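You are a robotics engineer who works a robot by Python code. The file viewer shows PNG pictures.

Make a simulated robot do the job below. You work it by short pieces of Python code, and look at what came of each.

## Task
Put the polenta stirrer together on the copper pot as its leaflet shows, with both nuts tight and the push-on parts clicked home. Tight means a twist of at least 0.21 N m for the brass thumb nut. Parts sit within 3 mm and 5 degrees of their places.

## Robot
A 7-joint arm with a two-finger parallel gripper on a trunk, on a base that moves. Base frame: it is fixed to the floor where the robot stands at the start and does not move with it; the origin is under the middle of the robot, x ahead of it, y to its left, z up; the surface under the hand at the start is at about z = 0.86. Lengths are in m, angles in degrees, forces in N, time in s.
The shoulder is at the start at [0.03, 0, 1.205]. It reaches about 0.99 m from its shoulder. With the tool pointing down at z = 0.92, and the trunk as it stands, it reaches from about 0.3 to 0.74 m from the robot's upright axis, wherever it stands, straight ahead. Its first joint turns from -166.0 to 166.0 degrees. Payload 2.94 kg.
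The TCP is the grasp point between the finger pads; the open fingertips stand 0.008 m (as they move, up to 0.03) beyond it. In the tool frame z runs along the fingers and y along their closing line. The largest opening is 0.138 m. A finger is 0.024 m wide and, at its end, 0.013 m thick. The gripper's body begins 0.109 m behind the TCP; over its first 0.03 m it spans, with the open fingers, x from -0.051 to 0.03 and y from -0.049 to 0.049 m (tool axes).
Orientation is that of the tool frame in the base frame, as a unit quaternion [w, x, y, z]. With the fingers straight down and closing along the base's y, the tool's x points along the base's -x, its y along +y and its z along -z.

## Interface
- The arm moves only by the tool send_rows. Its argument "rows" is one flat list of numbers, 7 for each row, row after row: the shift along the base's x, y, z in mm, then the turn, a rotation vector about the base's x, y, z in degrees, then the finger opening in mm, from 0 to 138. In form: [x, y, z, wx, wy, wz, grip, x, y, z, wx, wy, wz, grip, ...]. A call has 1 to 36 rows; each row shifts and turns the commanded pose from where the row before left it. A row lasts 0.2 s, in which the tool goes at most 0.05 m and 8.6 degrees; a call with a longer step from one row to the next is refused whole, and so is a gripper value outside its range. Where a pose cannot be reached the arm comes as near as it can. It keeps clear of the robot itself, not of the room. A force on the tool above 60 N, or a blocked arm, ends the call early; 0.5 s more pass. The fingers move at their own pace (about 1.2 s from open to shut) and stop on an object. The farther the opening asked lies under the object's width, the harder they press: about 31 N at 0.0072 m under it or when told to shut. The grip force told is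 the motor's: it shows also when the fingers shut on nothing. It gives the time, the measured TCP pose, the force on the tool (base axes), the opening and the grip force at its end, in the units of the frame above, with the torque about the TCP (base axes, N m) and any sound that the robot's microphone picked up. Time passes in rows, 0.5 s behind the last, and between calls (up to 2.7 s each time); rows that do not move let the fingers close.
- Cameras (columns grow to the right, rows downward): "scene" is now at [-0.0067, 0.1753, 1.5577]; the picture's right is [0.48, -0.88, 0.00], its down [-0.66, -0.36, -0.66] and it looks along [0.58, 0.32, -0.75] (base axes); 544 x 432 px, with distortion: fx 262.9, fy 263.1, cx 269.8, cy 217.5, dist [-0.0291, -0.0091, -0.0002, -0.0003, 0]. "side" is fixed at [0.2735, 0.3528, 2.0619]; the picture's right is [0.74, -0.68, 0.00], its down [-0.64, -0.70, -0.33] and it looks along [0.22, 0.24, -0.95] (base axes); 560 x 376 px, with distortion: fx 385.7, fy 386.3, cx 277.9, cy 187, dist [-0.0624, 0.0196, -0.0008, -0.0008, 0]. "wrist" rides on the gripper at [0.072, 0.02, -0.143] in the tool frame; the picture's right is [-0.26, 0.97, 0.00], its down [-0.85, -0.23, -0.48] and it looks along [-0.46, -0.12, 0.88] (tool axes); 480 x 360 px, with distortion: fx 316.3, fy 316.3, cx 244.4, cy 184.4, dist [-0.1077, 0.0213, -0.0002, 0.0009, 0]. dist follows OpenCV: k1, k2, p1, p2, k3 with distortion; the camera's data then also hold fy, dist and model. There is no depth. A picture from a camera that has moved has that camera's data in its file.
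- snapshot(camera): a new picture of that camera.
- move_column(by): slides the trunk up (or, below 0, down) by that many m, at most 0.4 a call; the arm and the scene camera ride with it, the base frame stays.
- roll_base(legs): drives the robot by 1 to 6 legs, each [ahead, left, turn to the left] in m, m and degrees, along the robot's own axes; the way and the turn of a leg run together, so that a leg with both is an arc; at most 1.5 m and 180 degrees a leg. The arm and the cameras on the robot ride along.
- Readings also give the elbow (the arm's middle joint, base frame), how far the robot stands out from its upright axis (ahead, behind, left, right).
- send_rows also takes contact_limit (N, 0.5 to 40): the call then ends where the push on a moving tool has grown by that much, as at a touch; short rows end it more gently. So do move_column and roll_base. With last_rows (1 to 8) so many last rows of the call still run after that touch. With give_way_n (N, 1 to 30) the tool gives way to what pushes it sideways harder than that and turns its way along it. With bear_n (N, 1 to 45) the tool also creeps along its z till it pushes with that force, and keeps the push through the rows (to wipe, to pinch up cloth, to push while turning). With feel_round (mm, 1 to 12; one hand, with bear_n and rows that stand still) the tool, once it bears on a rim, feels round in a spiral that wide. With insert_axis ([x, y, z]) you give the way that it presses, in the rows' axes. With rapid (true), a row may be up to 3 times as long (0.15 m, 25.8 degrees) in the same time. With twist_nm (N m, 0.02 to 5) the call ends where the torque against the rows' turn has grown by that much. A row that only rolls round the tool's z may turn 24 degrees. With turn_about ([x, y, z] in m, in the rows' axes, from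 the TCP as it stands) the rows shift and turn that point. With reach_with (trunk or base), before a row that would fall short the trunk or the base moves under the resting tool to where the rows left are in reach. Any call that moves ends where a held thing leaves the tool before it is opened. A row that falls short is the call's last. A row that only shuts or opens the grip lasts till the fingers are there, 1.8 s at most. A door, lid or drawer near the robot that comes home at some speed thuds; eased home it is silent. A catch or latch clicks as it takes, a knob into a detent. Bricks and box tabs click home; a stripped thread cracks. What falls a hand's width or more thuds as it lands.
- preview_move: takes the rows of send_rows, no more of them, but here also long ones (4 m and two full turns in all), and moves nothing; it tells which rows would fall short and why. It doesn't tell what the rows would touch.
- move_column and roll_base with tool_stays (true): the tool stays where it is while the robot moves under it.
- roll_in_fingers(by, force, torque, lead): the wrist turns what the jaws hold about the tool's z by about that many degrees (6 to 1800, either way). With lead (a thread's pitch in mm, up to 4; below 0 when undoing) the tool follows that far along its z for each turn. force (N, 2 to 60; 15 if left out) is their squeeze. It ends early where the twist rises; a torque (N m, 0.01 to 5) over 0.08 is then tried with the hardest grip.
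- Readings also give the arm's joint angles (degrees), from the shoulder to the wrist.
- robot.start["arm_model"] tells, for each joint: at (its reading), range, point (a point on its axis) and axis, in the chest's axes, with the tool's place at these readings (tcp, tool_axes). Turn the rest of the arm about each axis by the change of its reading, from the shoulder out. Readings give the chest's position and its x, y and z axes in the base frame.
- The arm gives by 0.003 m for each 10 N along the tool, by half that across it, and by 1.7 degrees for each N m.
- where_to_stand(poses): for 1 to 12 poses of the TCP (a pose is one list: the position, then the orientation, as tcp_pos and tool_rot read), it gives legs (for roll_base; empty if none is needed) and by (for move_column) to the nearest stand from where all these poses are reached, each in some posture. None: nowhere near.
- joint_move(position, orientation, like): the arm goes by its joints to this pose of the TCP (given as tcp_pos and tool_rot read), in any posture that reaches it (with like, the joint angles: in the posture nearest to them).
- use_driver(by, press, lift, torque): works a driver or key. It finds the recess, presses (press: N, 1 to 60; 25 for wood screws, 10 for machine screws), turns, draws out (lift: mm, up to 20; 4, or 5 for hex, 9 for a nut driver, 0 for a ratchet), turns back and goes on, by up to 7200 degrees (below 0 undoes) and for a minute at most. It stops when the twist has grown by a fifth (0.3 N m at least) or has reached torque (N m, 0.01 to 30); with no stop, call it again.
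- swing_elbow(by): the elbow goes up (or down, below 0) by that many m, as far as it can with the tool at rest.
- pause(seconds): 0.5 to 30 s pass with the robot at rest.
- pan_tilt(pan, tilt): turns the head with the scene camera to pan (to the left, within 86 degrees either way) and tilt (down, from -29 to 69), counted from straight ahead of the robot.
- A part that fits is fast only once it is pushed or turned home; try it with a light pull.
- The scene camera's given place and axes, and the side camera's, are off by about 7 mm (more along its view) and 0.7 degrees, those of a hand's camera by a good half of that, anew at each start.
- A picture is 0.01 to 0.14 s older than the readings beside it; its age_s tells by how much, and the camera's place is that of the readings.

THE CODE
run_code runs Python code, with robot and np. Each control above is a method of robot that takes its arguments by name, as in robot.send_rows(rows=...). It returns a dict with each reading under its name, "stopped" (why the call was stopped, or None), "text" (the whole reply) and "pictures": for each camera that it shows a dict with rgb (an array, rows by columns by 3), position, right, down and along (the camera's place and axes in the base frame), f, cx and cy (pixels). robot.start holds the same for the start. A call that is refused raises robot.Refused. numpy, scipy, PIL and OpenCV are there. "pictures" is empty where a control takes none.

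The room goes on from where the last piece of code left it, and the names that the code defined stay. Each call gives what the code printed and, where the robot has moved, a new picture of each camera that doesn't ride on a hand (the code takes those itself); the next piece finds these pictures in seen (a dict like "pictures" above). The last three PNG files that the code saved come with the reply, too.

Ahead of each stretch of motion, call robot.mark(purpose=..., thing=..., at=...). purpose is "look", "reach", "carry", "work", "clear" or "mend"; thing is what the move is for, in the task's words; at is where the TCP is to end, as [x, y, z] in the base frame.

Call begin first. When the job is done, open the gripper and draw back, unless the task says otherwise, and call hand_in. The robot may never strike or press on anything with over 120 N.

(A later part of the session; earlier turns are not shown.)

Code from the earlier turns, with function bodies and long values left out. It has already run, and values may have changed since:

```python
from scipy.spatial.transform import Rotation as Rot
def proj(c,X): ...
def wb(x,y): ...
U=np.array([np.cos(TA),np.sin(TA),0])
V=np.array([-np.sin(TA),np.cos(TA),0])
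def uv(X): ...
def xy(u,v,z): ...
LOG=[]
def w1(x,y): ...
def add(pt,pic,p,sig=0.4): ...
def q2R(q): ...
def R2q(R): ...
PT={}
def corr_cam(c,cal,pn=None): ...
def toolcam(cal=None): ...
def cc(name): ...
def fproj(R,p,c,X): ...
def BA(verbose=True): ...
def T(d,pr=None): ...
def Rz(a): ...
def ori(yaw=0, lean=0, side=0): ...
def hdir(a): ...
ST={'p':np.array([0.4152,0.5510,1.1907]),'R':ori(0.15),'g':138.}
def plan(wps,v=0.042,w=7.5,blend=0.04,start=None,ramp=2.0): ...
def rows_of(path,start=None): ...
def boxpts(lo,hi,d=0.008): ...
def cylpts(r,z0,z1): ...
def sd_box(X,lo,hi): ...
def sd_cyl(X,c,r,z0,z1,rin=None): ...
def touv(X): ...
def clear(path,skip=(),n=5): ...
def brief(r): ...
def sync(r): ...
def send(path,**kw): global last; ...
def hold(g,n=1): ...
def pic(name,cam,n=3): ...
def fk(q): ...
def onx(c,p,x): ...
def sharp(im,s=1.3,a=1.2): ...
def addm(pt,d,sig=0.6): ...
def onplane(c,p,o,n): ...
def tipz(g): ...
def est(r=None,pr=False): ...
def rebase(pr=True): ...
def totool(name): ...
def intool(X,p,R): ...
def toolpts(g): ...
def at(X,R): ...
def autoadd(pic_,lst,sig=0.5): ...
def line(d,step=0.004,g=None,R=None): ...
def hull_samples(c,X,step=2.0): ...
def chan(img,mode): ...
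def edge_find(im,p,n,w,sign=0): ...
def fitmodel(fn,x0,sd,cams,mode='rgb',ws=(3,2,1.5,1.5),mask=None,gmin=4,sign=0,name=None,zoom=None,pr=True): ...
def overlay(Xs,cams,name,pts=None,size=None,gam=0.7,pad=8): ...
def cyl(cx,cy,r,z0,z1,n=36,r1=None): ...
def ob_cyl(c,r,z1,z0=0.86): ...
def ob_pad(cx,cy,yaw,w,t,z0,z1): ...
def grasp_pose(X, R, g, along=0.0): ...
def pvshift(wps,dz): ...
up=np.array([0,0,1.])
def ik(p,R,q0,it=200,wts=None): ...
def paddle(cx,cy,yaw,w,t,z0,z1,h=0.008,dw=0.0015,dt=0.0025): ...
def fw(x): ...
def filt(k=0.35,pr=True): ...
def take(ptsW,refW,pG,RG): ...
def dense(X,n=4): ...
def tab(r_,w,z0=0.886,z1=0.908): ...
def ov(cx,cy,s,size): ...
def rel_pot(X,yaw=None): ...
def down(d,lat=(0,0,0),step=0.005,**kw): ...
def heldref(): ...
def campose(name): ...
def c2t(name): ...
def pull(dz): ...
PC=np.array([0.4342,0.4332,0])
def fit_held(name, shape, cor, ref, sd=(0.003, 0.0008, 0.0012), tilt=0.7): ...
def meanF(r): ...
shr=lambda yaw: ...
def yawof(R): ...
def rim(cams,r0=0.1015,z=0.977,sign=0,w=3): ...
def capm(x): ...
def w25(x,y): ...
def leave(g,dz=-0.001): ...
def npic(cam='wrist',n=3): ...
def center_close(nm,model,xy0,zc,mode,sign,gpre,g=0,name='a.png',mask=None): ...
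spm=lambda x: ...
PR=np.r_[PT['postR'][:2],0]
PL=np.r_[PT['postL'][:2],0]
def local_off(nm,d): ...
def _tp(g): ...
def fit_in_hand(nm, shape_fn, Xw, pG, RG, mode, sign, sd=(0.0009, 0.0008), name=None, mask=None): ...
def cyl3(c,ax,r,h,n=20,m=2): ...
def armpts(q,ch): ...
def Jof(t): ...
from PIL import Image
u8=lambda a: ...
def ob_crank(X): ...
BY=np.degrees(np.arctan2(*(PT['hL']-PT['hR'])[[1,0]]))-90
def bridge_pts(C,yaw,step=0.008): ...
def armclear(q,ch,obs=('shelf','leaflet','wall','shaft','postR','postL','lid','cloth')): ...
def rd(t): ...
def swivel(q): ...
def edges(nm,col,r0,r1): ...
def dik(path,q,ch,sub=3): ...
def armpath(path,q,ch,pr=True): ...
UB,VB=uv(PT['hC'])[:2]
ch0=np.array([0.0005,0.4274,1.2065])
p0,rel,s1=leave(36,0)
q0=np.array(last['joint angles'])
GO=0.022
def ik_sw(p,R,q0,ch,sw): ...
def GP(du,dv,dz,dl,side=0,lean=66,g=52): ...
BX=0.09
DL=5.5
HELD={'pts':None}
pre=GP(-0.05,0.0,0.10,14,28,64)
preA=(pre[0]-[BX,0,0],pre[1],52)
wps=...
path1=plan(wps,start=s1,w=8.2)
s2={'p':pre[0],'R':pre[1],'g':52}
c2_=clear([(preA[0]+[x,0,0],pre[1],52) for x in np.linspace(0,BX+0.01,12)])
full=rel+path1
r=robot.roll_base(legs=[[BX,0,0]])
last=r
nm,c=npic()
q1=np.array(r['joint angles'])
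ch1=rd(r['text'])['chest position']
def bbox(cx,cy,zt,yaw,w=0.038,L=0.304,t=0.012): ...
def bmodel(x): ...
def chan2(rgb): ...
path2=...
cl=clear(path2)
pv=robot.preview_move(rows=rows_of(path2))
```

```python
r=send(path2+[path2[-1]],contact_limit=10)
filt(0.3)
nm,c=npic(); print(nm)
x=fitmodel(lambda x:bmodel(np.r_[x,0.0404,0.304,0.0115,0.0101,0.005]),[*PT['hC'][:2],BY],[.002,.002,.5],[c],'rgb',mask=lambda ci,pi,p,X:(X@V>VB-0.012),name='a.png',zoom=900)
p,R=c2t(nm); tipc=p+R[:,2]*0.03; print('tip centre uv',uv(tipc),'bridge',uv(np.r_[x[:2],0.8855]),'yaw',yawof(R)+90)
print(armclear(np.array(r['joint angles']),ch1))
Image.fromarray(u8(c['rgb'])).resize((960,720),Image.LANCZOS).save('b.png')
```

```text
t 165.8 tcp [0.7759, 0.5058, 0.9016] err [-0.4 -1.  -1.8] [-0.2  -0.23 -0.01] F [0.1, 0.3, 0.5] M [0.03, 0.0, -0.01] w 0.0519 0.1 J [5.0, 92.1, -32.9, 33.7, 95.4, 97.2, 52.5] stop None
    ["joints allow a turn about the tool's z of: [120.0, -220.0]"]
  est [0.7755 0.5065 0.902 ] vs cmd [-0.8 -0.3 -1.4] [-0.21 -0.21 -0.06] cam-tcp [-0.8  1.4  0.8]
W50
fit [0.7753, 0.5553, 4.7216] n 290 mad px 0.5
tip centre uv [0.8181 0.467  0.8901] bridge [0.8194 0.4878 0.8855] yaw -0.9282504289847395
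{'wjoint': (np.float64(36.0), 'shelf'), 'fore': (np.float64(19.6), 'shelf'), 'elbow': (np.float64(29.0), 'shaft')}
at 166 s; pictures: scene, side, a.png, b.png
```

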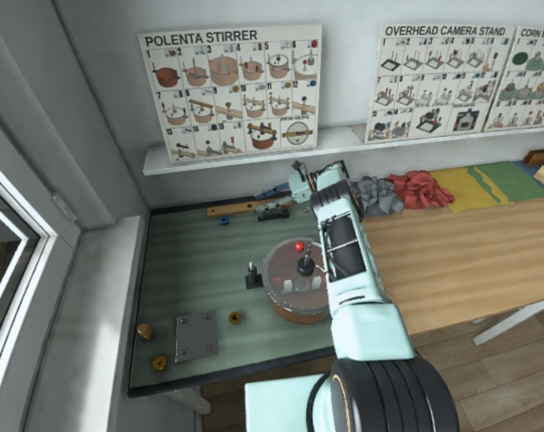

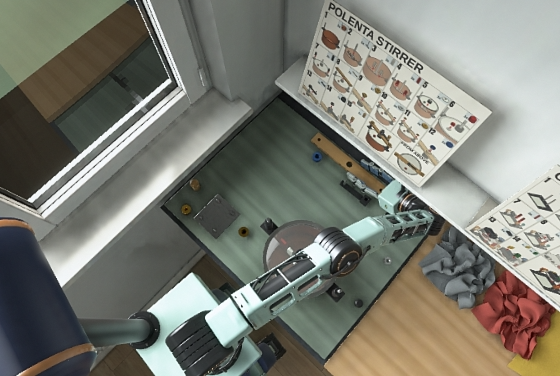

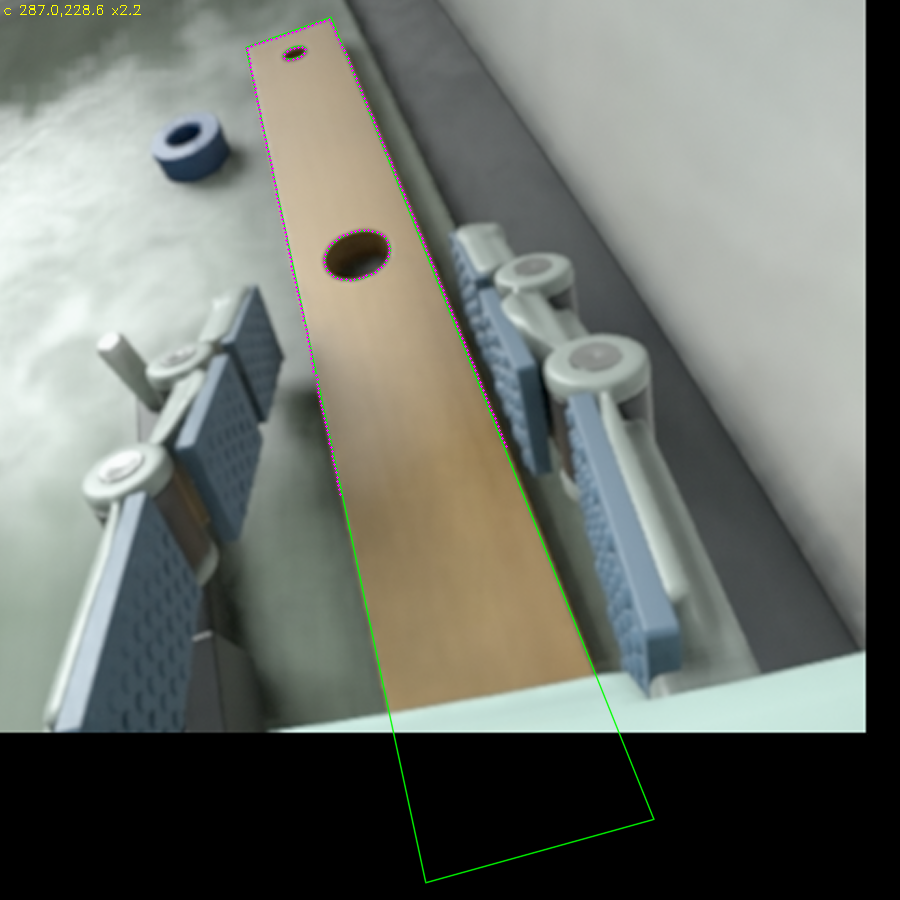

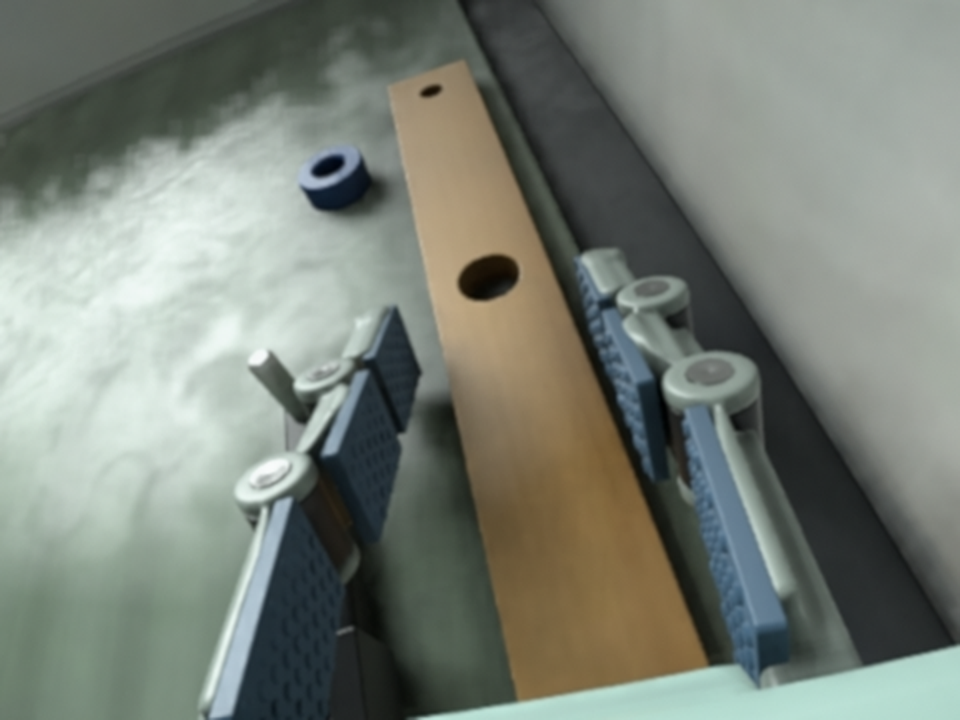

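```python
def bmodel2(x):
    cx,cy,zt,yaw=x; e=hdir(yaw+90)*0.1318
    return [bbox(cx,cy,zt,yaw,0.040,0.304,0.012),cyl(cx,cy,0.010,zt,zt)[:36],cyl(cx+e[0],cy+e[1],0.005,zt,zt)[:36]]
x=fitmodel(bmodel2,[*PT['hC'][:2],0.8855,BY],[.002,.002,.002,.5],[c],'rgb',mask=lambda ci,pi,p,X:(X@V>VB-0.012))
dz=0.8855-x[2]; print('tip above bridge top',tipc[2]-x[2], 'du',uv(np.r_[x[:2],0])[0]-uv(tipc)[0])
d=float(np.clip(tipc[2]-x[2]+0.0002,0.003,0.0062))
r=down(d,lat=U*0.002,step=0.003,contact_limit=6)
if not r['stopped']:
    r=send(hold(46)+hold(40)+hold(0))
    pG,RG=filt(0.3); nm,c=npic(); print(nm)
    x=fitmodel(bmodel2,[*(xy(UB,VB-GO-0.012,0)+hdir(BY+90-DL)*(GO+0.012))[:2],0.8855,BY-DL],[.003,.003,.002,1],[c],'rgb',ws=(6,4,2,1.5),mask=lambda ci,pi,p,X:(X@V>VB-0.012),name='a.png',zoom=900)
    p,R=c2t(nm); print(uv(p+R[:,2]*0.03),yawof(R)+90)
```

```text
fit [0.7759, 0.5505, 0.8902, 4.7337] n 257 mad px 0.16
tip above bridge top -7.515218162745807e-05 du 0.0016021561388688266
t 166.4 tcp [0.7763, 0.5052, 0.8997] err [-0.8 -1.6 -0.3] [ 0.   -0.17  0.01] F [-0.2, -0.9, -0.2] M [0.04, 0.04, -0.01] w 0.0519 0.1 J [5.5, 92.9, -32.8, 31.9, 95.4, 97.0, 53.2] stop None
    ["joints allow a turn about the tool's z of: [110.0, -220.0]"]
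t 167.8 tcp [0.7761, 0.5057, 0.8998] err [-1.  -1.1 -0.2] [ 0.   -0.12  0.23] F [0.1, 0.2, 0.7] M [0.0, 0.0, -0.01] w 0.0407 27.8 J [5.5, 93.0, -32.7, 31.7, 95.4, 97.0, 53.3] stop None
    ['mean force: [0.13, 0.0, -0.01]', "joints allow a turn about the tool's z of: [110.0, -220.0]"]
  est [0.7766 0.5061 0.9006] vs cmd [-0.5 -0.7  0.6] [-0.1  -0.18  0.16] cam-tcp [1.  0.7 1.6]
W51
fit [0.7761, 0.551, 0.8897, 3.4848] n 256 mad px 0.26
[0.8201 0.4659 0.8888] -0.7446762006177039
at 168 s; pictures: scene, side, a.png
```

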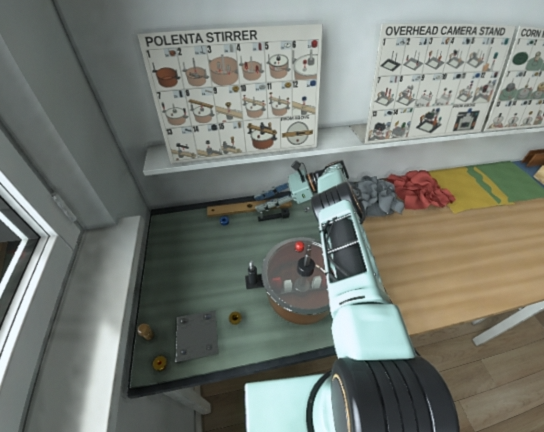

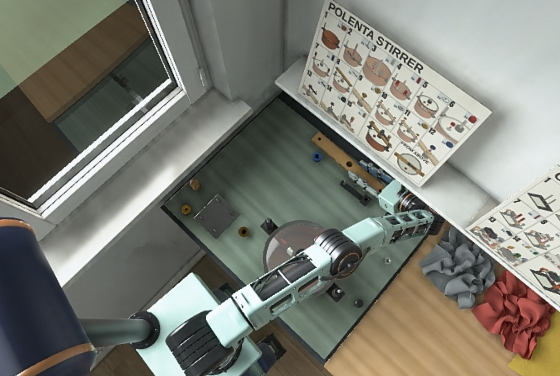

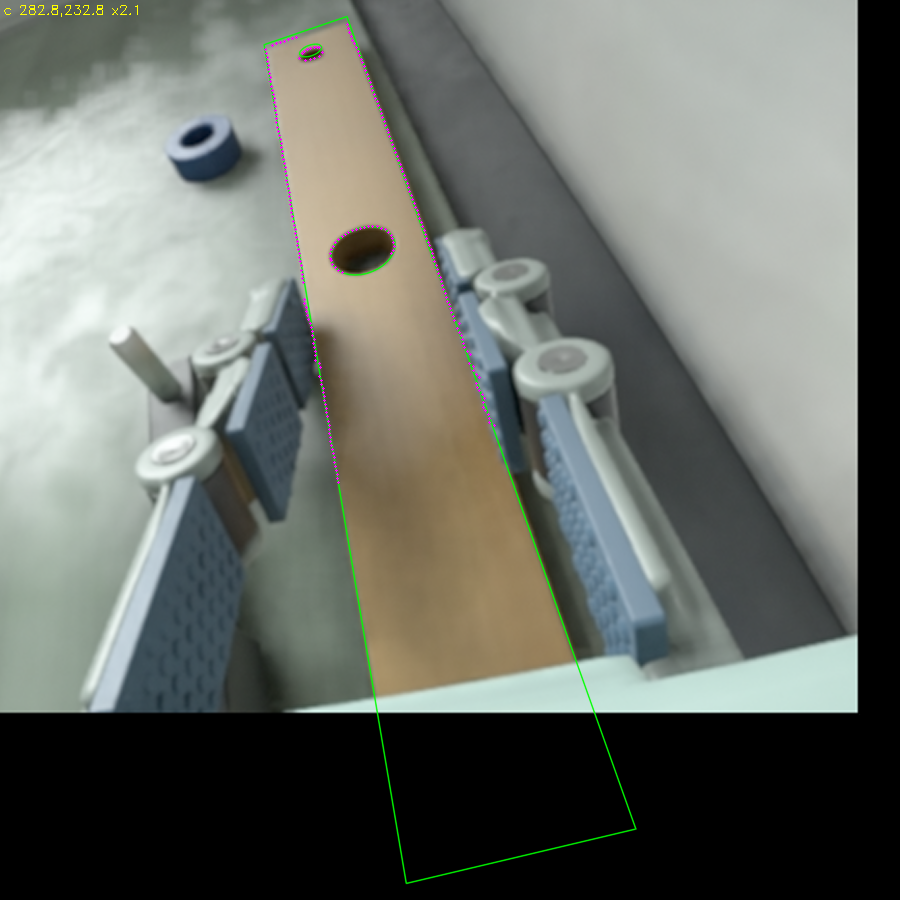

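```python
def bmodel3(x,y):
    cx,cy,zt,yaw=x; w,L,D,rc,re=y; e=hdir(yaw+90)*D
    return [bbox(cx,cy,zt,yaw,w,L,0.012),cyl(cx,cy,rc,zt,zt)[:36],cyl(cx+e[0],cy+e[1],re,zt,zt)[:36]]
for n_ in('W49','W50'):
    x=fitmodel(lambda x:bmodel3([x[0],x[1],0.8855,x[2]],x[3:]),[*PT['hC'][:2],BY,0.04,0.304,0.1318,0.01,0.005],[.002,.002,.5,.002,.006,.003,.001,.001],[cc(n_)],'rgb',mask=lambda ci,pi,p,X:(X@V>VB-0.012))
    c=cc(n_); print(n_,'pin proj',proj(c,PT['crankP']),'blue',proj(c,np.r_[PT['blue'][:2],0.887]))
c=cc('W51'); p,R=c2t('W51')
h=0.0407/2
pads=[np.array([[x,s*h,z] for x in(-.012,.012) for z in(0.03,-0.003)])@R.T+p for s in(-1,1)]
overlay(pads+[cyl(*PT['crankP'][:2],0.004,0.884,0.913)],[c],'a.png',pad=25,size=1000)
print([np.round(touv(P),4) for P in pads])
```

```text
fit [0.7752, 0.5564, 4.5672, 0.0402, 0.3043, 0.1322, 0.0101, 0.0049] n 222 mad px 0.06
W49 pin proj [[210.8087 232.8948]] blue [[183.0422 135.5083]]
fit [0.7753, 0.5555, 4.7397, 0.0412, 0.3009, 0.1305, 0.0101, 0.0049] n 288 mad px 0.14
W50 pin proj [[127.6842 179.2597]] blue [[163.4349  82.2959]]
[array([[0.7994, 0.4629, 0.8778],
       [0.7964, 0.433 , 0.8914],
       [0.8003, 0.4728, 0.8997],
       [0.7973, 0.4428, 0.9132]]), array([[0.8399, 0.459 , 0.878 ],
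       [0.8369, 0.429 , 0.8916],
       [0.8408, 0.4688, 0.8999],
       [0.8378, 0.4389, 0.9135]])]
at 168 s; pictures: a.png
```

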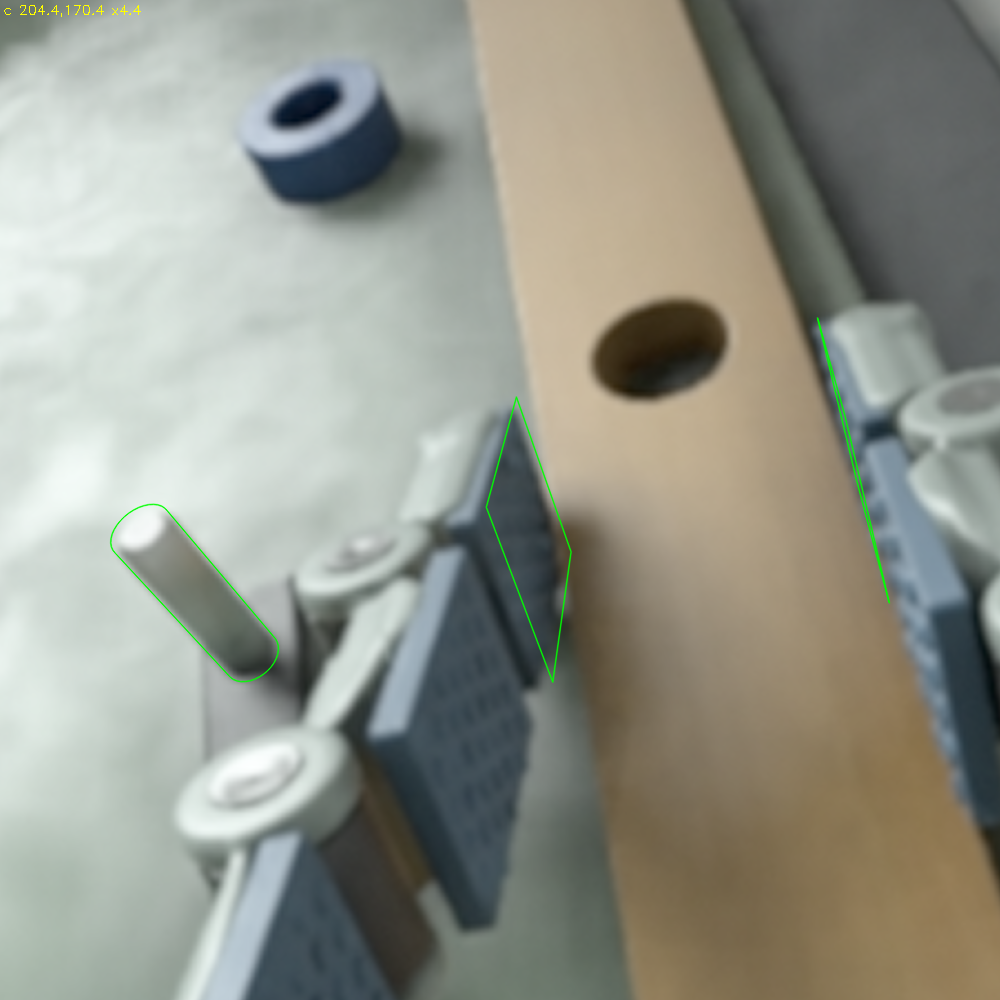

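```python
qn=np.array(last['joint angles'])
def about(p,R,Xc,Q): return Xc+Q@(p-Xc),Q@R
Xc=ST['p']+ST['R'][:,2]*0.02
for a in(0,2,3,4):
    pp,RR=about(ST['p'],ST['R'],Xc,Rz(a)); pp=pp+[0,0,-0.0033]
    pa=plan([(pp,RR,46)],w=2.5,v=0.003); print(a,len(pa),clear(pa,n=4)); armpath(pa,qn,ch1); print(robot.preview_move(rows=rows_of(pa))['text'][:200])
```

```text
0 3 [('mat', 1.6, 'fing', 2), ('crank', 7.1, 'fing', 2), ('wash2', 25.2, 'body', 2), ('wall', 32.0, 'fing', 2)]
  arm [(('fore', 'shelf'), 23.2, 0), (('elbow', 'shaft'), 30.7, 0), (('wjoint', 'shelf'), 39.3, 0), (('wjoint', 'wall'), 47.6, 0)] maxerr 0.0 q [  6.  94. -33.  30.  95.  97.  54.] sw 34
every row is in reach
2 3 [('mat', 1.6, 'fing', 2), ('crank', 6.9, 'fing', 2), ('wash2', 24.7, 'body', 2), ('wall', 31.1, 'fing', 2)]
  arm [(('elbow', 'postR'), 19.3, 2), (('fore', 'shelf'), 23.4, 0), (('elbow', 'shaft'), 32.6, 0), (('wjoint', 'shelf'), 39.4, 0)] maxerr 0.0 q [ 10. 100. -33.  16.  95.  98.  61.] sw 34
every row is in reach
3 3 [('mat', 1.6, 'fing', 2), ('crank', 6.4, 'fing', 2), ('wash2', 24.4, 'body', 2), ('wall', 30.7, 'fing', 2)]
  arm [(('elbow', 'postR'), 2.9, 2), (('fore', 'shelf'), 23.6, 0), (('elbow', 'shaft'), 31.3, 2), (('elbow', 'lid'), 36.4, 2)] maxerr 0.0022 q [ 12. 102. -33.   9.  95.  98.  64.] sw -146
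every row is in reach
4 4 [('mat', 1.6, 'fing', 3), ('crank', 6.0, 'fing', 3), ('wash2', 24.3, 'body', 3), ('wall', 29.4, 'body', 3)]
  arm [(('elbow', 'postR'), 8.1, 2), (('fore', 'shelf'), 23.3, 0), (('elbow', 'shaft'), 33.1, 0), (('wjoint', 'wall'), 38.7, 3)] maxerr 0.0049 q [ 11. 101. -33.  12.  95.  98.  62.] sw 33
every row is in reach
at 168 s; pictures: scene, side
```

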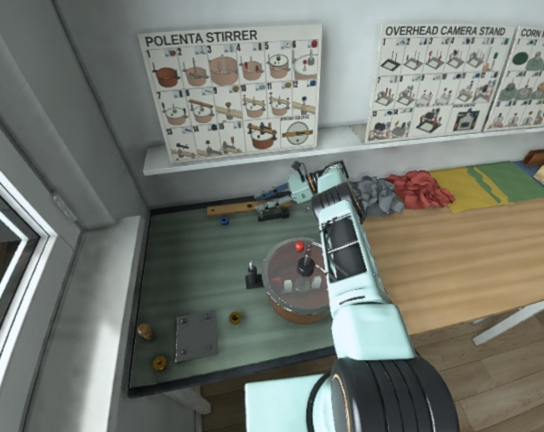

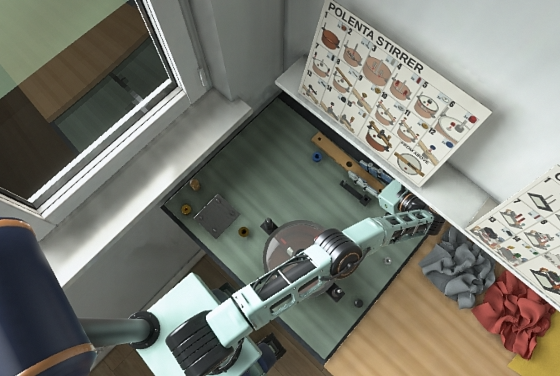

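```python
p0_,R0_=ST['p'].copy(),ST['R'].copy()
pa=[]
for a in(-1.4,-2.8,-4.0): pa.append(about(p0_,R0_,Xc,Rz(a))+(0,))
pa.append(pa[-1][:2]+(46,))
for a,dz in((-2.2,-0.001),(-0.3,-0.0024),(-0.3,-0.0033)):
    pp,RR=about(p0_,R0_,Xc,Rz(a)); pa.append((pp+[0,0,dz],RR,46))
cl=clear([(p,R,max(g,40)) for p,R,g in pa],n=4); print(cl); armpath(pa,qn,ch1)
if cl[1][1]>2.5:
    robot.mark(purpose='mend',thing='wooden bridge',at=list(pa[-1][0]))
    r=send(pa,contact_limit=8)
    filt(0.3); nm,c=npic(); print(nm)
    x=fitmodel(lambda x:bmodel3([x[0],x[1],0.8855,x[2]],[0.0412,0.3009,0.1305,0.0101,0.0049]),[0.778,0.5555,-0.5],[.003,.003,1],[c],'rgb',ws=(8,4,2,1.5),mask=lambda ci,pi,p,X:(X@V>VB-0.012),name='a.png',zoom=900)
    p,R=c2t(nm); print(uv(p+R[:,2]*0.03),yawof(R)+90,intool(np.r_[x[:2],0.8855],p,R))
```

```text
[('mat', 1.6, 'fing', 6), ('crank', 7.0, 'fing', 6), ('wash2', 25.3, 'body', 6), ('wall', 32.1, 'fing', 5)]
  arm [(('fore', 'shelf'), 22.5, 0), (('elbow', 'shaft'), 29.2, 4), (('wjoint', 'shelf'), 38.6, 0), (('wjoint', 'wall'), 48.9, 5)] maxerr 0.0 q [  6.  94. -33.  31.  96.  97.  54.] sw 34
t 170.0 tcp [0.7758, 0.5054, 0.8964] err [-1.1 -1.2 -0.5] [-0.1  -0.08 -0.1 ] F [1.0, -0.3, -0.1] M [0.01, -0.01, 0.01] w 0.0455 0.0 J [5.1, 93.6, -34.7, 31.9, 97.6, 97.4, 53.2] stop None
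    ["joints allow a turn about the tool's z of: [120.0, -220.0]"]
  est [0.7766 0.5063 0.8964] vs cmd [-0.2 -0.3 -0.4] [ 0.01 -0.05 -0.11] cam-tcp [1.7 1.8 0.1]
W52
fit [0.7785, 0.5563, -0.9054] n 291 mad px 0.19
[0.8205 0.4671 0.8845] -1.2039467475700718 [[0.0097 0.     0.0492]]
at 170 s; pictures: scene, side, a.png
```

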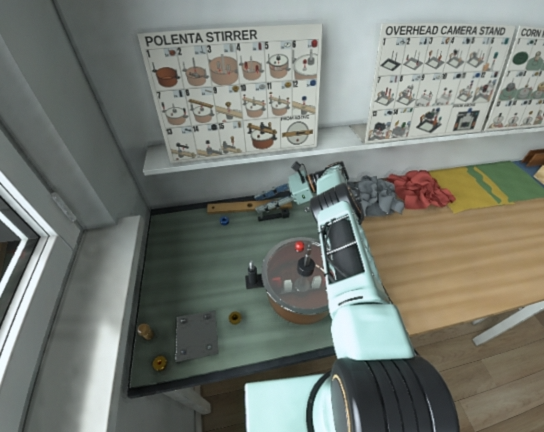

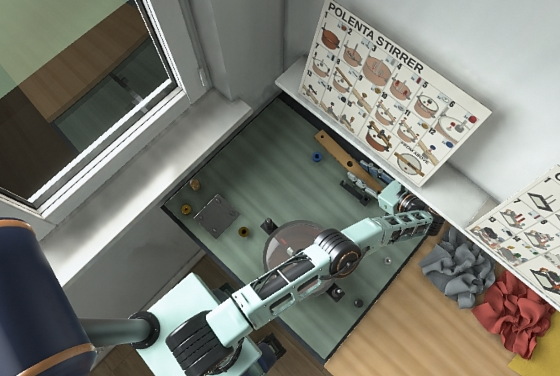

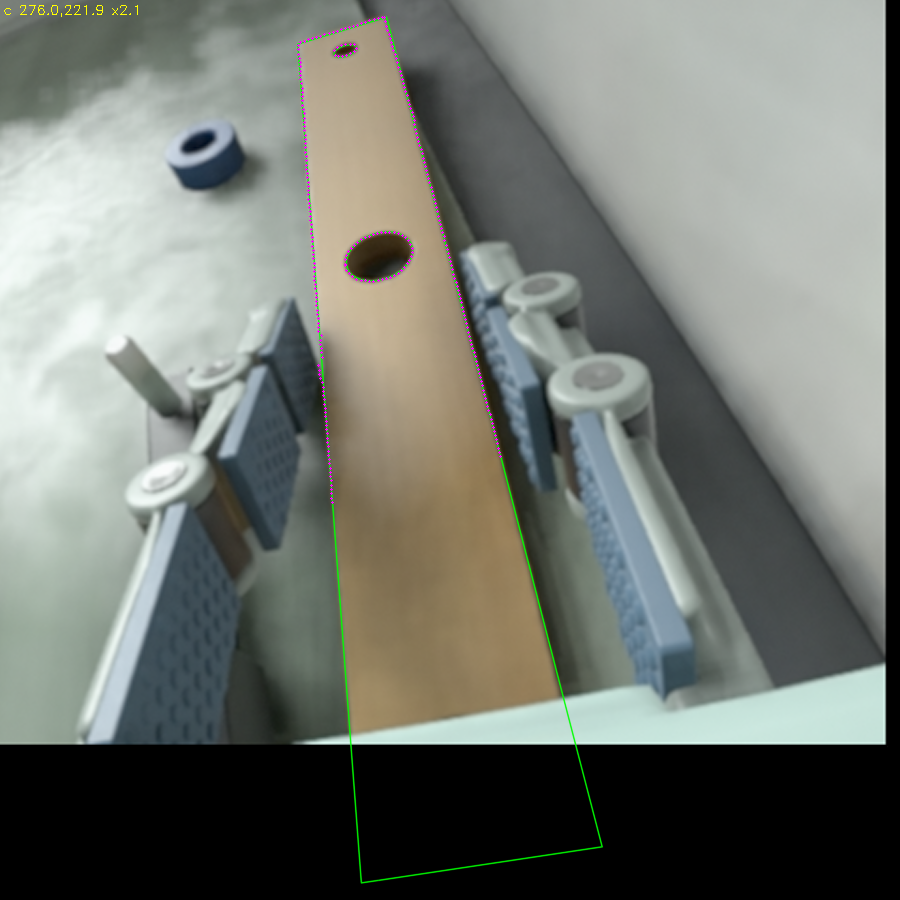

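```python
r=send(hold(0))
pG,RG=filt(0.3); nmB,c=npic(n=5); print(nmB)
BD=[0.0412,0.3009,0.1305,0.0101,0.0049]
xB=fitmodel(lambda x:bmodel3([x[0],x[1],0.8855,x[2]],BD),[0.7785,0.5563,-0.9],[.003,.003,1],[c],'rgb',ws=(4,2,1.5),mask=lambda ci,pi,p,X:(X@V>VB-0.012),name='a.png',zoom=900)
p,R=c2t(nmB); CB=np.r_[xB[:2],0.8855]; print(uv(p+R[:,2]*0.03),yawof(R)+90,intool(CB,p,R))
take(bridge_pts(CB,xB[2]),CB,p,R); HELD['Rb']=R.T@Rz(xB[2])
print('up in tool',R.T@up,RG.T@up,ST['R'].T@up)
def BP(C,yaw,roll=0,pitch=0):
    # tool pose for bridge top centre C; roll>0: top toward the robot; pitch>0: left end up
    Rb=Rz(yaw)@Rot.from_euler('y',-roll,degrees=True).as_matrix()@Rot.from_euler('x',pitch,degrees=True).as_matrix()
    R=Rb@HELD['Rb'].T; return at(C,R),R,0
C0=ST['p']+ST['R']@HELD['ref']; y0=xB[2]; qn=np.array(last['joint angles'])
Ct=np.array([0.4337,0.4334,1.115])
wps=[BP(C0+[0,0,0.013],y0,2)+(0.006,0.012),BP(C0+[-0.008,0,0.040],y0-3,20)+(0.012,0.02),BP(C0+[-0.07,0,0.075],y0-2,24)+(0.03,0.035),BP(np.array([0.60,0.50,1.10]),1,10)+(0.06,0.04),BP(np.array([0.50,0.445,1.135]),2.1,0)+(0.04,0.035),BP(Ct,2.1)+(0,0.025)]
path3=plan(wps,w=5)
print(len(path3),clear([(p,R,38) for p,R,g in path3],skip=('mat',),n=8)); q3=armpath(path3,qn,ch1)
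print(robot.preview_move(rows=rows_of(path3))['text'][:300])
```

```text
t 170.8 tcp [0.777, 0.5056, 0.8958] err [ 0.2 -0.9 -0.9] [-0.04 -0.13 -0.11] F [0.9, 0.5, 0.4] M [-0.04, 0.0, 0.03] w 0.0399 31.0 J [5.0, 93.4, -34.6, 32.2, 97.6, 97.4, 53.1] stop None
    ['mean force: [-0.15, 0.02, 0.01]', "joints allow a turn about the tool's z of: [120.0, -220.0]"]
  est [0.777  0.5056 0.8973] vs cmd [ 0.2 -0.9  0.6] [ 0.03 -0.11 -0.09] cam-tcp [ 0.1 -0.1  3. ]
W53
fit [0.7777, 0.5558, -0.8606] n 286 mad px 0.29
[0.8199 0.4654 0.8867] -1.1826854389414336 [[ 0.0082 -0.0004  0.0512]]
up in tool [ 0.9136  0.0038 -0.4067] [ 0.9131  0.0042 -0.4077] [ 0.913   0.0029 -0.408 ]
20 [('crank', 9.0, 'fing', 6), ('shaft', 9.5, 'held', 19), ('shelf', 10.7, 'cam', 5), ('wash2', 27.5, 'body', 0), ('blue', 28.8, 'held', 1), ('wall', 35.4, 'held', 3), ('nutR', 44.6, 'body', 0), ('leaflet', 49.4, 'cam', 6)]
  arm [(('fore', 'shelf'), 15.9, 2), (('wjoint', 'shelf'), 20.1, 3), (('elbow', 'shaft'), 29.3, 0), (('fore', 'leaflet'), 43.1, 2)] maxerr 0.0016 q [ -0.  42. -53. 115.  54. 113.   6.] sw 33
every row is in reach
at 171 s; pictures: scene, side, a.png
```

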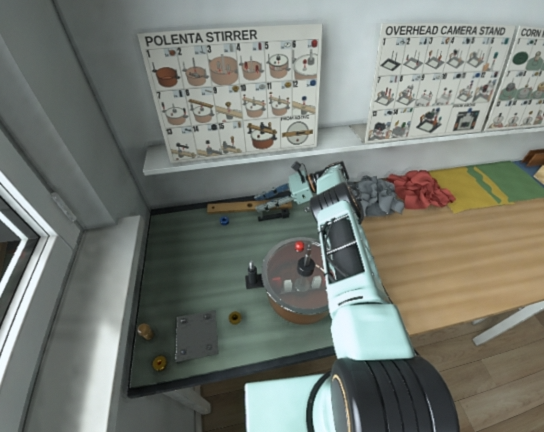

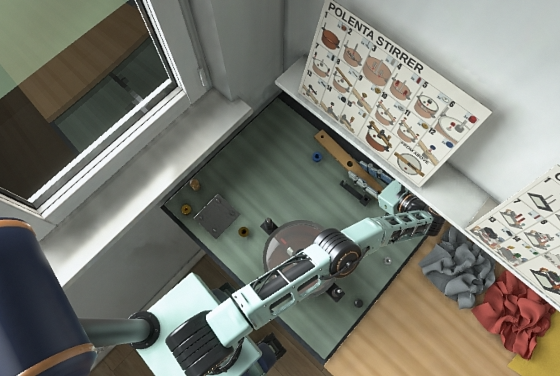

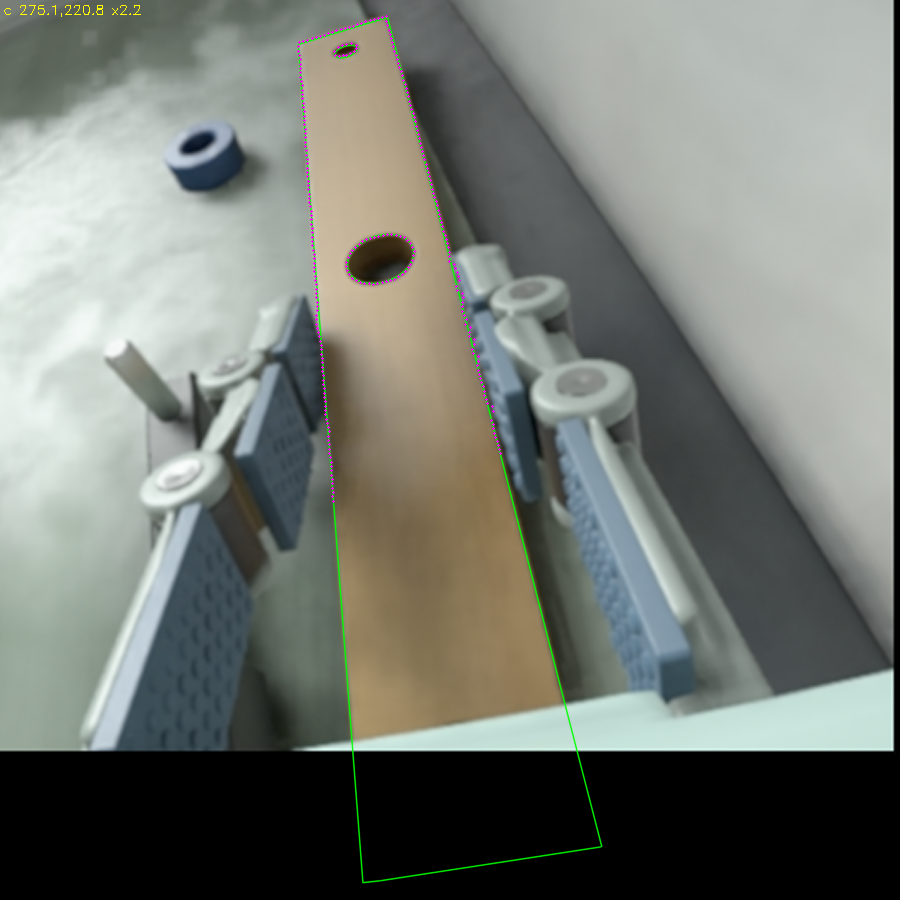

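```python
HELD['ref']=np.array([0.0093,-0.0002,0.0497])
for z in(1.115,1.07,1.031):
    p,R,g=BP([0.4337,0.4334,z],2.1)
    print(z,[(sw,np.round(ik_sw(p,R,q3,ch1,sw)[0]).tolist()) for sw in(33,15,0)])
print(clear([(p,R,40)],n=8))
C0=ST['p']+ST['R']@HELD['ref']
wpsA=[BP(C0+[0,0,0.013],y0,2)+(0.006,0.012),BP(C0+[-0.008,0,0.040],y0-3,20)+(0.012,0.02),BP(C0+[-0.07,0,0.075],y0-2,24)+(0.03,0.035),BP(np.array([0.60,0.50,1.10]),1,10)+(0.06,0.04),BP(np.array([0.50,0.445,1.135]),2.1,0)+(0.04,0.035),BP(Ct,2.1)+(0,0.025)]
path3=plan(wpsA,w=5); full=path3+[BP([0.4337,0.4334,z],2.1) for z in(1.09,1.06,1.031)]
print(robot.preview_move(rows=rows_of(full))['text'][:300]); armpath(full,qn,ch1)
```

```text
1.115 [(33, [-0.0, 42.0, -53.0, 116.0, 54.0, 113.0, 5.0]), (15, [18.0, 32.0, -29.0, 116.0, 48.0, 101.0, 15.0]), (0, [42.0, 29.0, -0.0, 116.0, 41.0, 92.0, 24.0])]
1.07 [(33, [3.0, 47.0, -48.0, 116.0, 56.0, 109.0, 2.0]), (15, [21.0, 38.0, -25.0, 116.0, 49.0, 96.0, 11.0]), (0, [42.0, 35.0, -0.0, 116.0, 41.0, 87.0, 20.0])]
1.031 [(33, [6.0, 51.0, -44.0, 115.0, 58.0, 105.0, -1.0]), (15, [24.0, 43.0, -22.0, 115.0, 50.0, 93.0, 8.0]), (0, [42.0, 40.0, -0.0, 115.0, 42.0, 84.0, 17.0])]
[('shaft', -4.2, 'held', 0), ('postL', -3.0, 'held', 0), ('spR2', -2.2, 'held', 0), ('spL2', -2.2, 'held', 0), ('postR', -1.5, 'held', 0), ('lid', 3.8, 'held', 0), ('redcap', 34.4, 'fing', 0), ('pot', 39.8, 'held', 0)]
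every row is in reach
  arm [(('fore', 'shelf'), 15.8, 2), (('wjoint', 'shelf'), 20.1, 3), (('elbow', 'shaft'), 29.3, 0), (('fore', 'leaflet'), 43.0, 2)] maxerr 0.0015 q [  4.  53. -48. 115.  59. 108.  -3.] sw 37
at 171 s; pictures: scene, side
```

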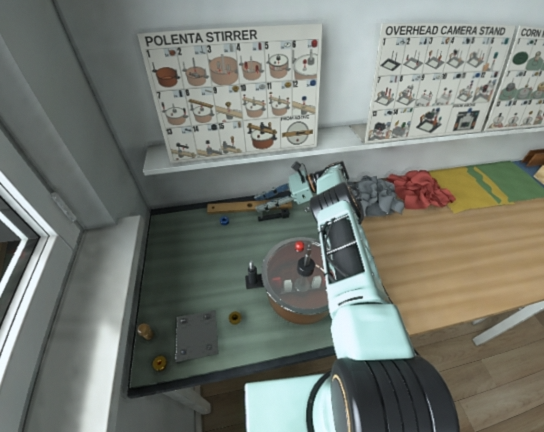

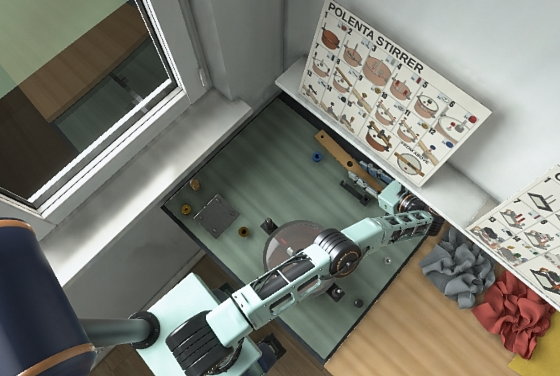

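```python
Ch=np.array([0.4337,0.4334,1.122])+hdir(2.1)*0.052
wpsA=[BP(C0+[0,0,0.013],y0,2)+(0.006,0.012),BP(C0+[-0.008,0,0.040],y0-3,20)+(0.012,0.018),BP(C0+[-0.07,0,0.075],y0-2,24)+(0.03,0.03),BP(np.array([0.585,0.49,1.09]),1,8)+(0.06,0.04),BP(Ch,2.1)+(0,0.035)]
path3=plan(wpsA,w=5); cl=clear([(p,R,40) for p,R,g in path3],skip=('mat',),n=6); print(len(path3),cl); armpath(path3,qn,ch1)
pv=robot.preview_move(rows=rows_of(path3))['text']; print(pv[:200])
if cl[0][1]>6 and 'every row is in reach' in pv:
    robot.mark(purpose='carry',thing='wooden bridge',at=list(BP([0.4337,0.4334,1.031],2.1)[0]))
    r=send(path3+[path3[-1]])
    filt(0.3); nmH,c=npic(n=5); print(nmH)
    p,R=c2t(nmH); Cw=R@HELD['ref']+p; print('bridge',rel_pot(Cw))
    Rb=R@HELD['Rb']; e=Rb[:,1]*0.1305
    overlay([np.array([[a*0.0206,b*0.1505,0] for a in(-1,1) for b in(-1,1)])@Rb.T+Cw,cyl(*Cw[:2],0.0101,Cw[2],Cw[2]),cyl(*(Cw+e)[:2],0.005,(Cw+e)[2],(Cw+e)[2]),cyl(*PL[:2],0.004,1.019,1.052),cyl(*PL[:2],0.0105,0.965,1.018),cyl(0.4332,0.4337,0.004,1.078,1.092),cyl(*PC[:2],0.0068,1.012,1.056)],[c],'a.png',pad=25,size=1000)
    Image.fromarray(u8(c['rgb'])).resize((960,720),Image.LANCZOS).save('b.png')
```

```text
18 [('crank', 5.1, 'fing', 6), ('shelf', 10.6, 'cam', 5), ('wash2', 27.5, 'body', 0), ('blue', 28.9, 'held', 1), ('shaft', 29.0, 'held', 17), ('wall', 35.1, 'held', 4)]
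  arm [(('fore', 'shelf'), 15.9, 2), (('wjoint', 'shelf'), 20.2, 3), (('elbow', 'shaft'), 29.3, 0), (('fore', 'leaflet'), 42.6, 2)] maxerr 0.0012 q [ -1.  45. -51. 107.  60. 115.  13.] sw 33
every row is in reach
at 171 s; pictures: scene, side
```

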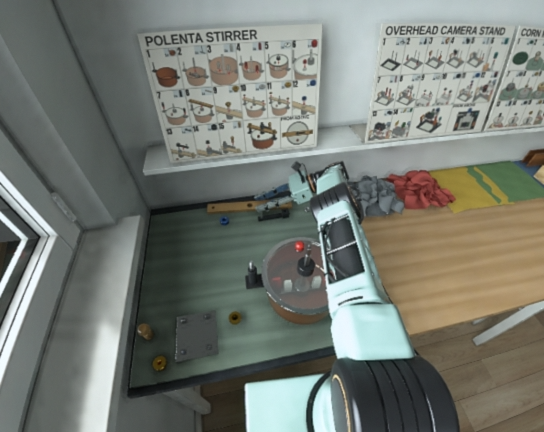

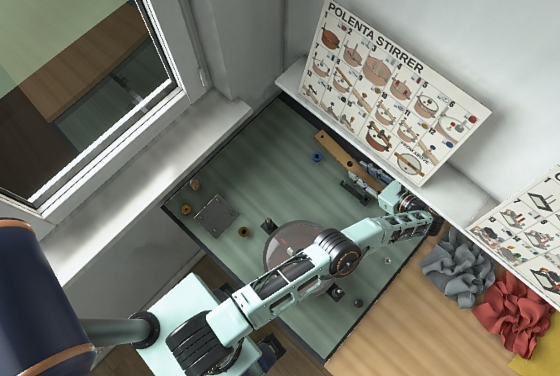

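```python
best=None
for dv in(-0.03,-0.018,0.02,0.035):
  for z1,z2 in((0.040,0.075),(0.042,0.082)):
    w_=[BP(C0+[0,0,0.013],y0,2)+(0.006,0.012),BP(C0+[-0.008,dv*0.6,z1],y0-3,20)+(0.012,0.018),BP(C0+[-0.07,dv*1.5,z2],y0-2,24)+(0.03,0.03),BP(np.array([0.585,0.47,1.09]),1,8)+(0.06,0.04),BP(Ch,2.1)+(0,0.035)]
    dn=plan([a[:4]+(0.006,) for a in w_[:3]],w=2); cl=clear([(p,R,40) for p,R,g in dn],skip=('mat',),n=3); print(dv,z1,z2,cl)
    if best is None or cl[0][1]>best[0]: best=(cl[0][1],w_)
path3=plan(best[1],w=5); armpath(path3,qn,ch1); print(best[0],len(path3))
```

```text
-0.03 0.04 0.075 [('crank', 8.8, 'fing', 0), ('shelf', 11.2, 'cam', 12), ('wash2', 26.3, 'body', 0)]
-0.03 0.042 0.082 [('crank', 8.8, 'fing', 0), ('shelf', 9.4, 'cam', 12), ('wash2', 26.3, 'body', 0)]
-0.018 0.04 0.075 [('crank', 3.9, 'fing', 16), ('shelf', 11.0, 'cam', 12), ('wash2', 26.3, 'body', 0)]
-0.018 0.042 0.082 [('crank', 6.4, 'fing', 16), ('shelf', 8.9, 'cam', 12), ('wash2', 26.3, 'body', 0)]
0.02 0.04 0.075 [('crank', 3.7, 'fing', 14), ('shelf', 10.3, 'cam', 12), ('wash2', 26.3, 'body', 0)]
0.02 0.042 0.082 [('crank', 5.6, 'fing', 13), ('shelf', 7.9, 'cam', 12), ('wash2', 26.3, 'body', 0)]
0.035 0.04 0.075 [('crank', 2.4, 'fing', 12), ('shelf', 9.7, 'cam', 12), ('wash2', 26.3, 'body', 0)]
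0.035 0.042 0.082 [('crank', 4.3, 'fing', 12), ('shelf', 7.7, 'cam', 13), ('wash2', 26.3, 'body', 0)]
  arm [(('fore', 'shelf'), 16.4, 2), (('wjoint', 'shelf'), 20.4, 3), (('elbow', 'shaft'), 29.3, 0), (('fore', 'leaflet'), 42.5, 2)] maxerr 0.0011 q [ -1.  45. -51. 107.  60. 115.  13.] sw 33
8.8 18
at 171 s; pictures: none, as the robot has not moved
```

```python
pv=robot.preview_move(rows=rows_of(path3))['text']; print(pv[:200])
def show_bridge(nm,name='a.png',extra=True):
    c=cc(nm); p,R=c2t(nm); Cw=R@HELD['ref']+p; Rb=R@HELD['Rb']; e=Rb[:,1]*0.1305
    print('bridge',rel_pot(Cw),'yaw',np.degrees(np.arctan2(Rb[1,0],Rb[0,0])).round(2),'pitch',np.degrees(Rb[2,1]).round(2),'roll',np.degrees(Rb[2,0]).round(2))
    overlay([np.array([[a*0.0206,b*0.1505,0] for a in(-1,1) for b in(-1,1)])@Rb.T+Cw,cyl(*Cw[:2],0.0101,Cw[2],Cw[2]),cyl(*(Cw+e)[:2],0.005,(Cw+e)[2],(Cw+e)[2]),cyl(*PL[:2],0.004,1.019,1.052),cyl(*PL[:2],0.0105,0.965,1.018),cyl(0.4332,0.4337,0.004,1.078,1.092),cyl(*PC[:2],0.0068,1.012,1.056)],[c],name,pad=25,size=1000)
if 'every row is in reach' in pv:
    robot.mark(purpose='carry',thing='wooden bridge',at=list(BP([0.4337,0.4334,1.031],2.1)[0]))
    r=send(path3+[path3[-1]])
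    filt(0.3); nmH,c=npic(n=5); print(nmH); show_bridge(nmH)
    Image.fromarray(u8(c['rgb'])).resize((960,720),Image.LANCZOS).save('b.png')
```

```text
every row is in reach
t 174.9 tcp [0.4854, 0.3875, 1.1332] err [-1.9  1.4 -0.5] [0.04 0.31 0.02] F [0.2, 0.5, -1.0] M [-0.03, -0.01, 0.0] w 0.0399 31.4 J [12.2, 36.8, -31.9, 107.6, 54.1, 105.0, 19.8] stop None
    ["joints allow a turn about the tool's z of: [160.0, -200.0]"]
  est [0.4861 0.3882 1.1333] vs cmd [-1.2  2.  -0.4] [0.08 0.35 0.07] cam-tcp [1.5 1.4 0.2]
W54
bridge [  50.7    3.1 1121.9] yaw 2.23 pitch 0.14 roll -0.39
at 175 s; pictures: scene, side, a.png, b.png
```

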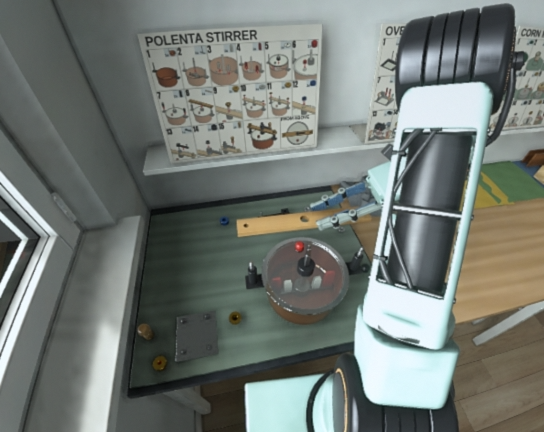

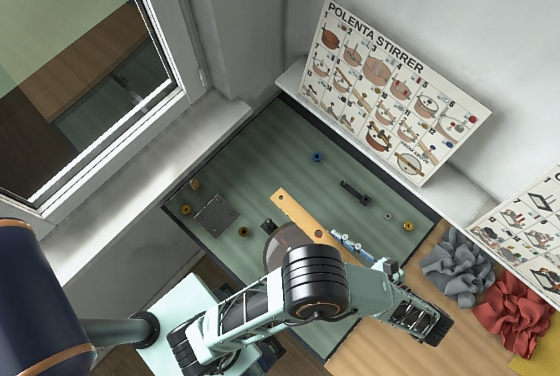

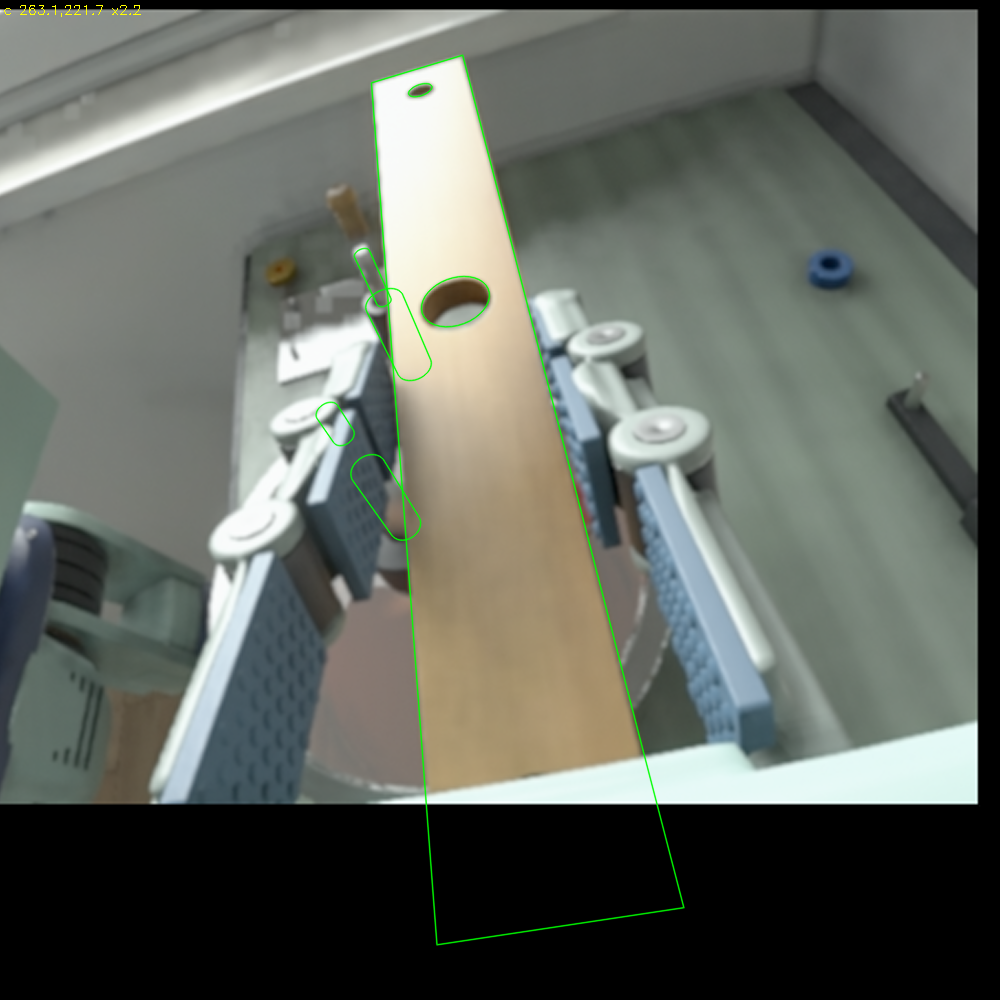

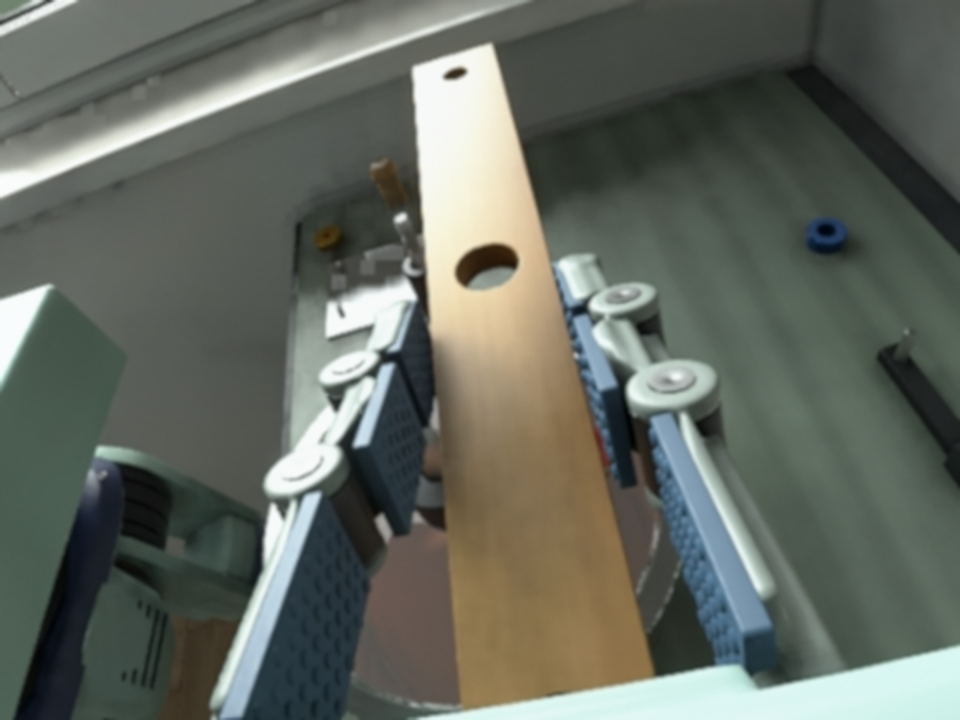

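```python
c=cc(nmH)
overlay([cyl(*PL[:2],0.004,1.030,1.052),cyl(*PL[:2],0.005,1.018,1.030),cyl(*PL[:2],0.0105,1.018,1.018)],[c],'a.png',pad=8,size=700)
nS,cS=npic('scene',8); nD,cD=npic('side',8); print(nS,nD)
p,R=c2t(nmH); Cw=R@HELD['ref']+p; Rb=R@HELD['Rb']
def bhulls(Cw,Rb):
    return [np.array([[a*0.020,b*0.152,-k*0.012] for a in(-1,1) for b in(-1,1) for k in(0,1)])@Rb.T+Cw,cyl(0,0,0.010,0,0)@Rb.T+Cw,cyl(0,0.1318,0.005,0,0)@Rb.T+Cw,cyl(0,-0.1318,0.005,0,0)@Rb.T+Cw]
posts=[cyl(*PL[:2],0.004,1.019,1.052),cyl(*PR[:2],0.004,1.019,1.052),cyl(*PL[:2],0.0105,0.965,1.018),cyl(*PR[:2],0.0105,0.965,1.018),cyl(0.4332,0.4337,0.004,1.078,1.092)]
overlay(bhulls(Cw,Rb)+posts,[cS],'b.png',pad=8,size=1100)
overlay(bhulls(Cw,Rb)+posts,[cD],'c.png',pad=8,size=900)
```

```text
C55 S56
at 175 s; pictures: a.png, b.png, c.png
```

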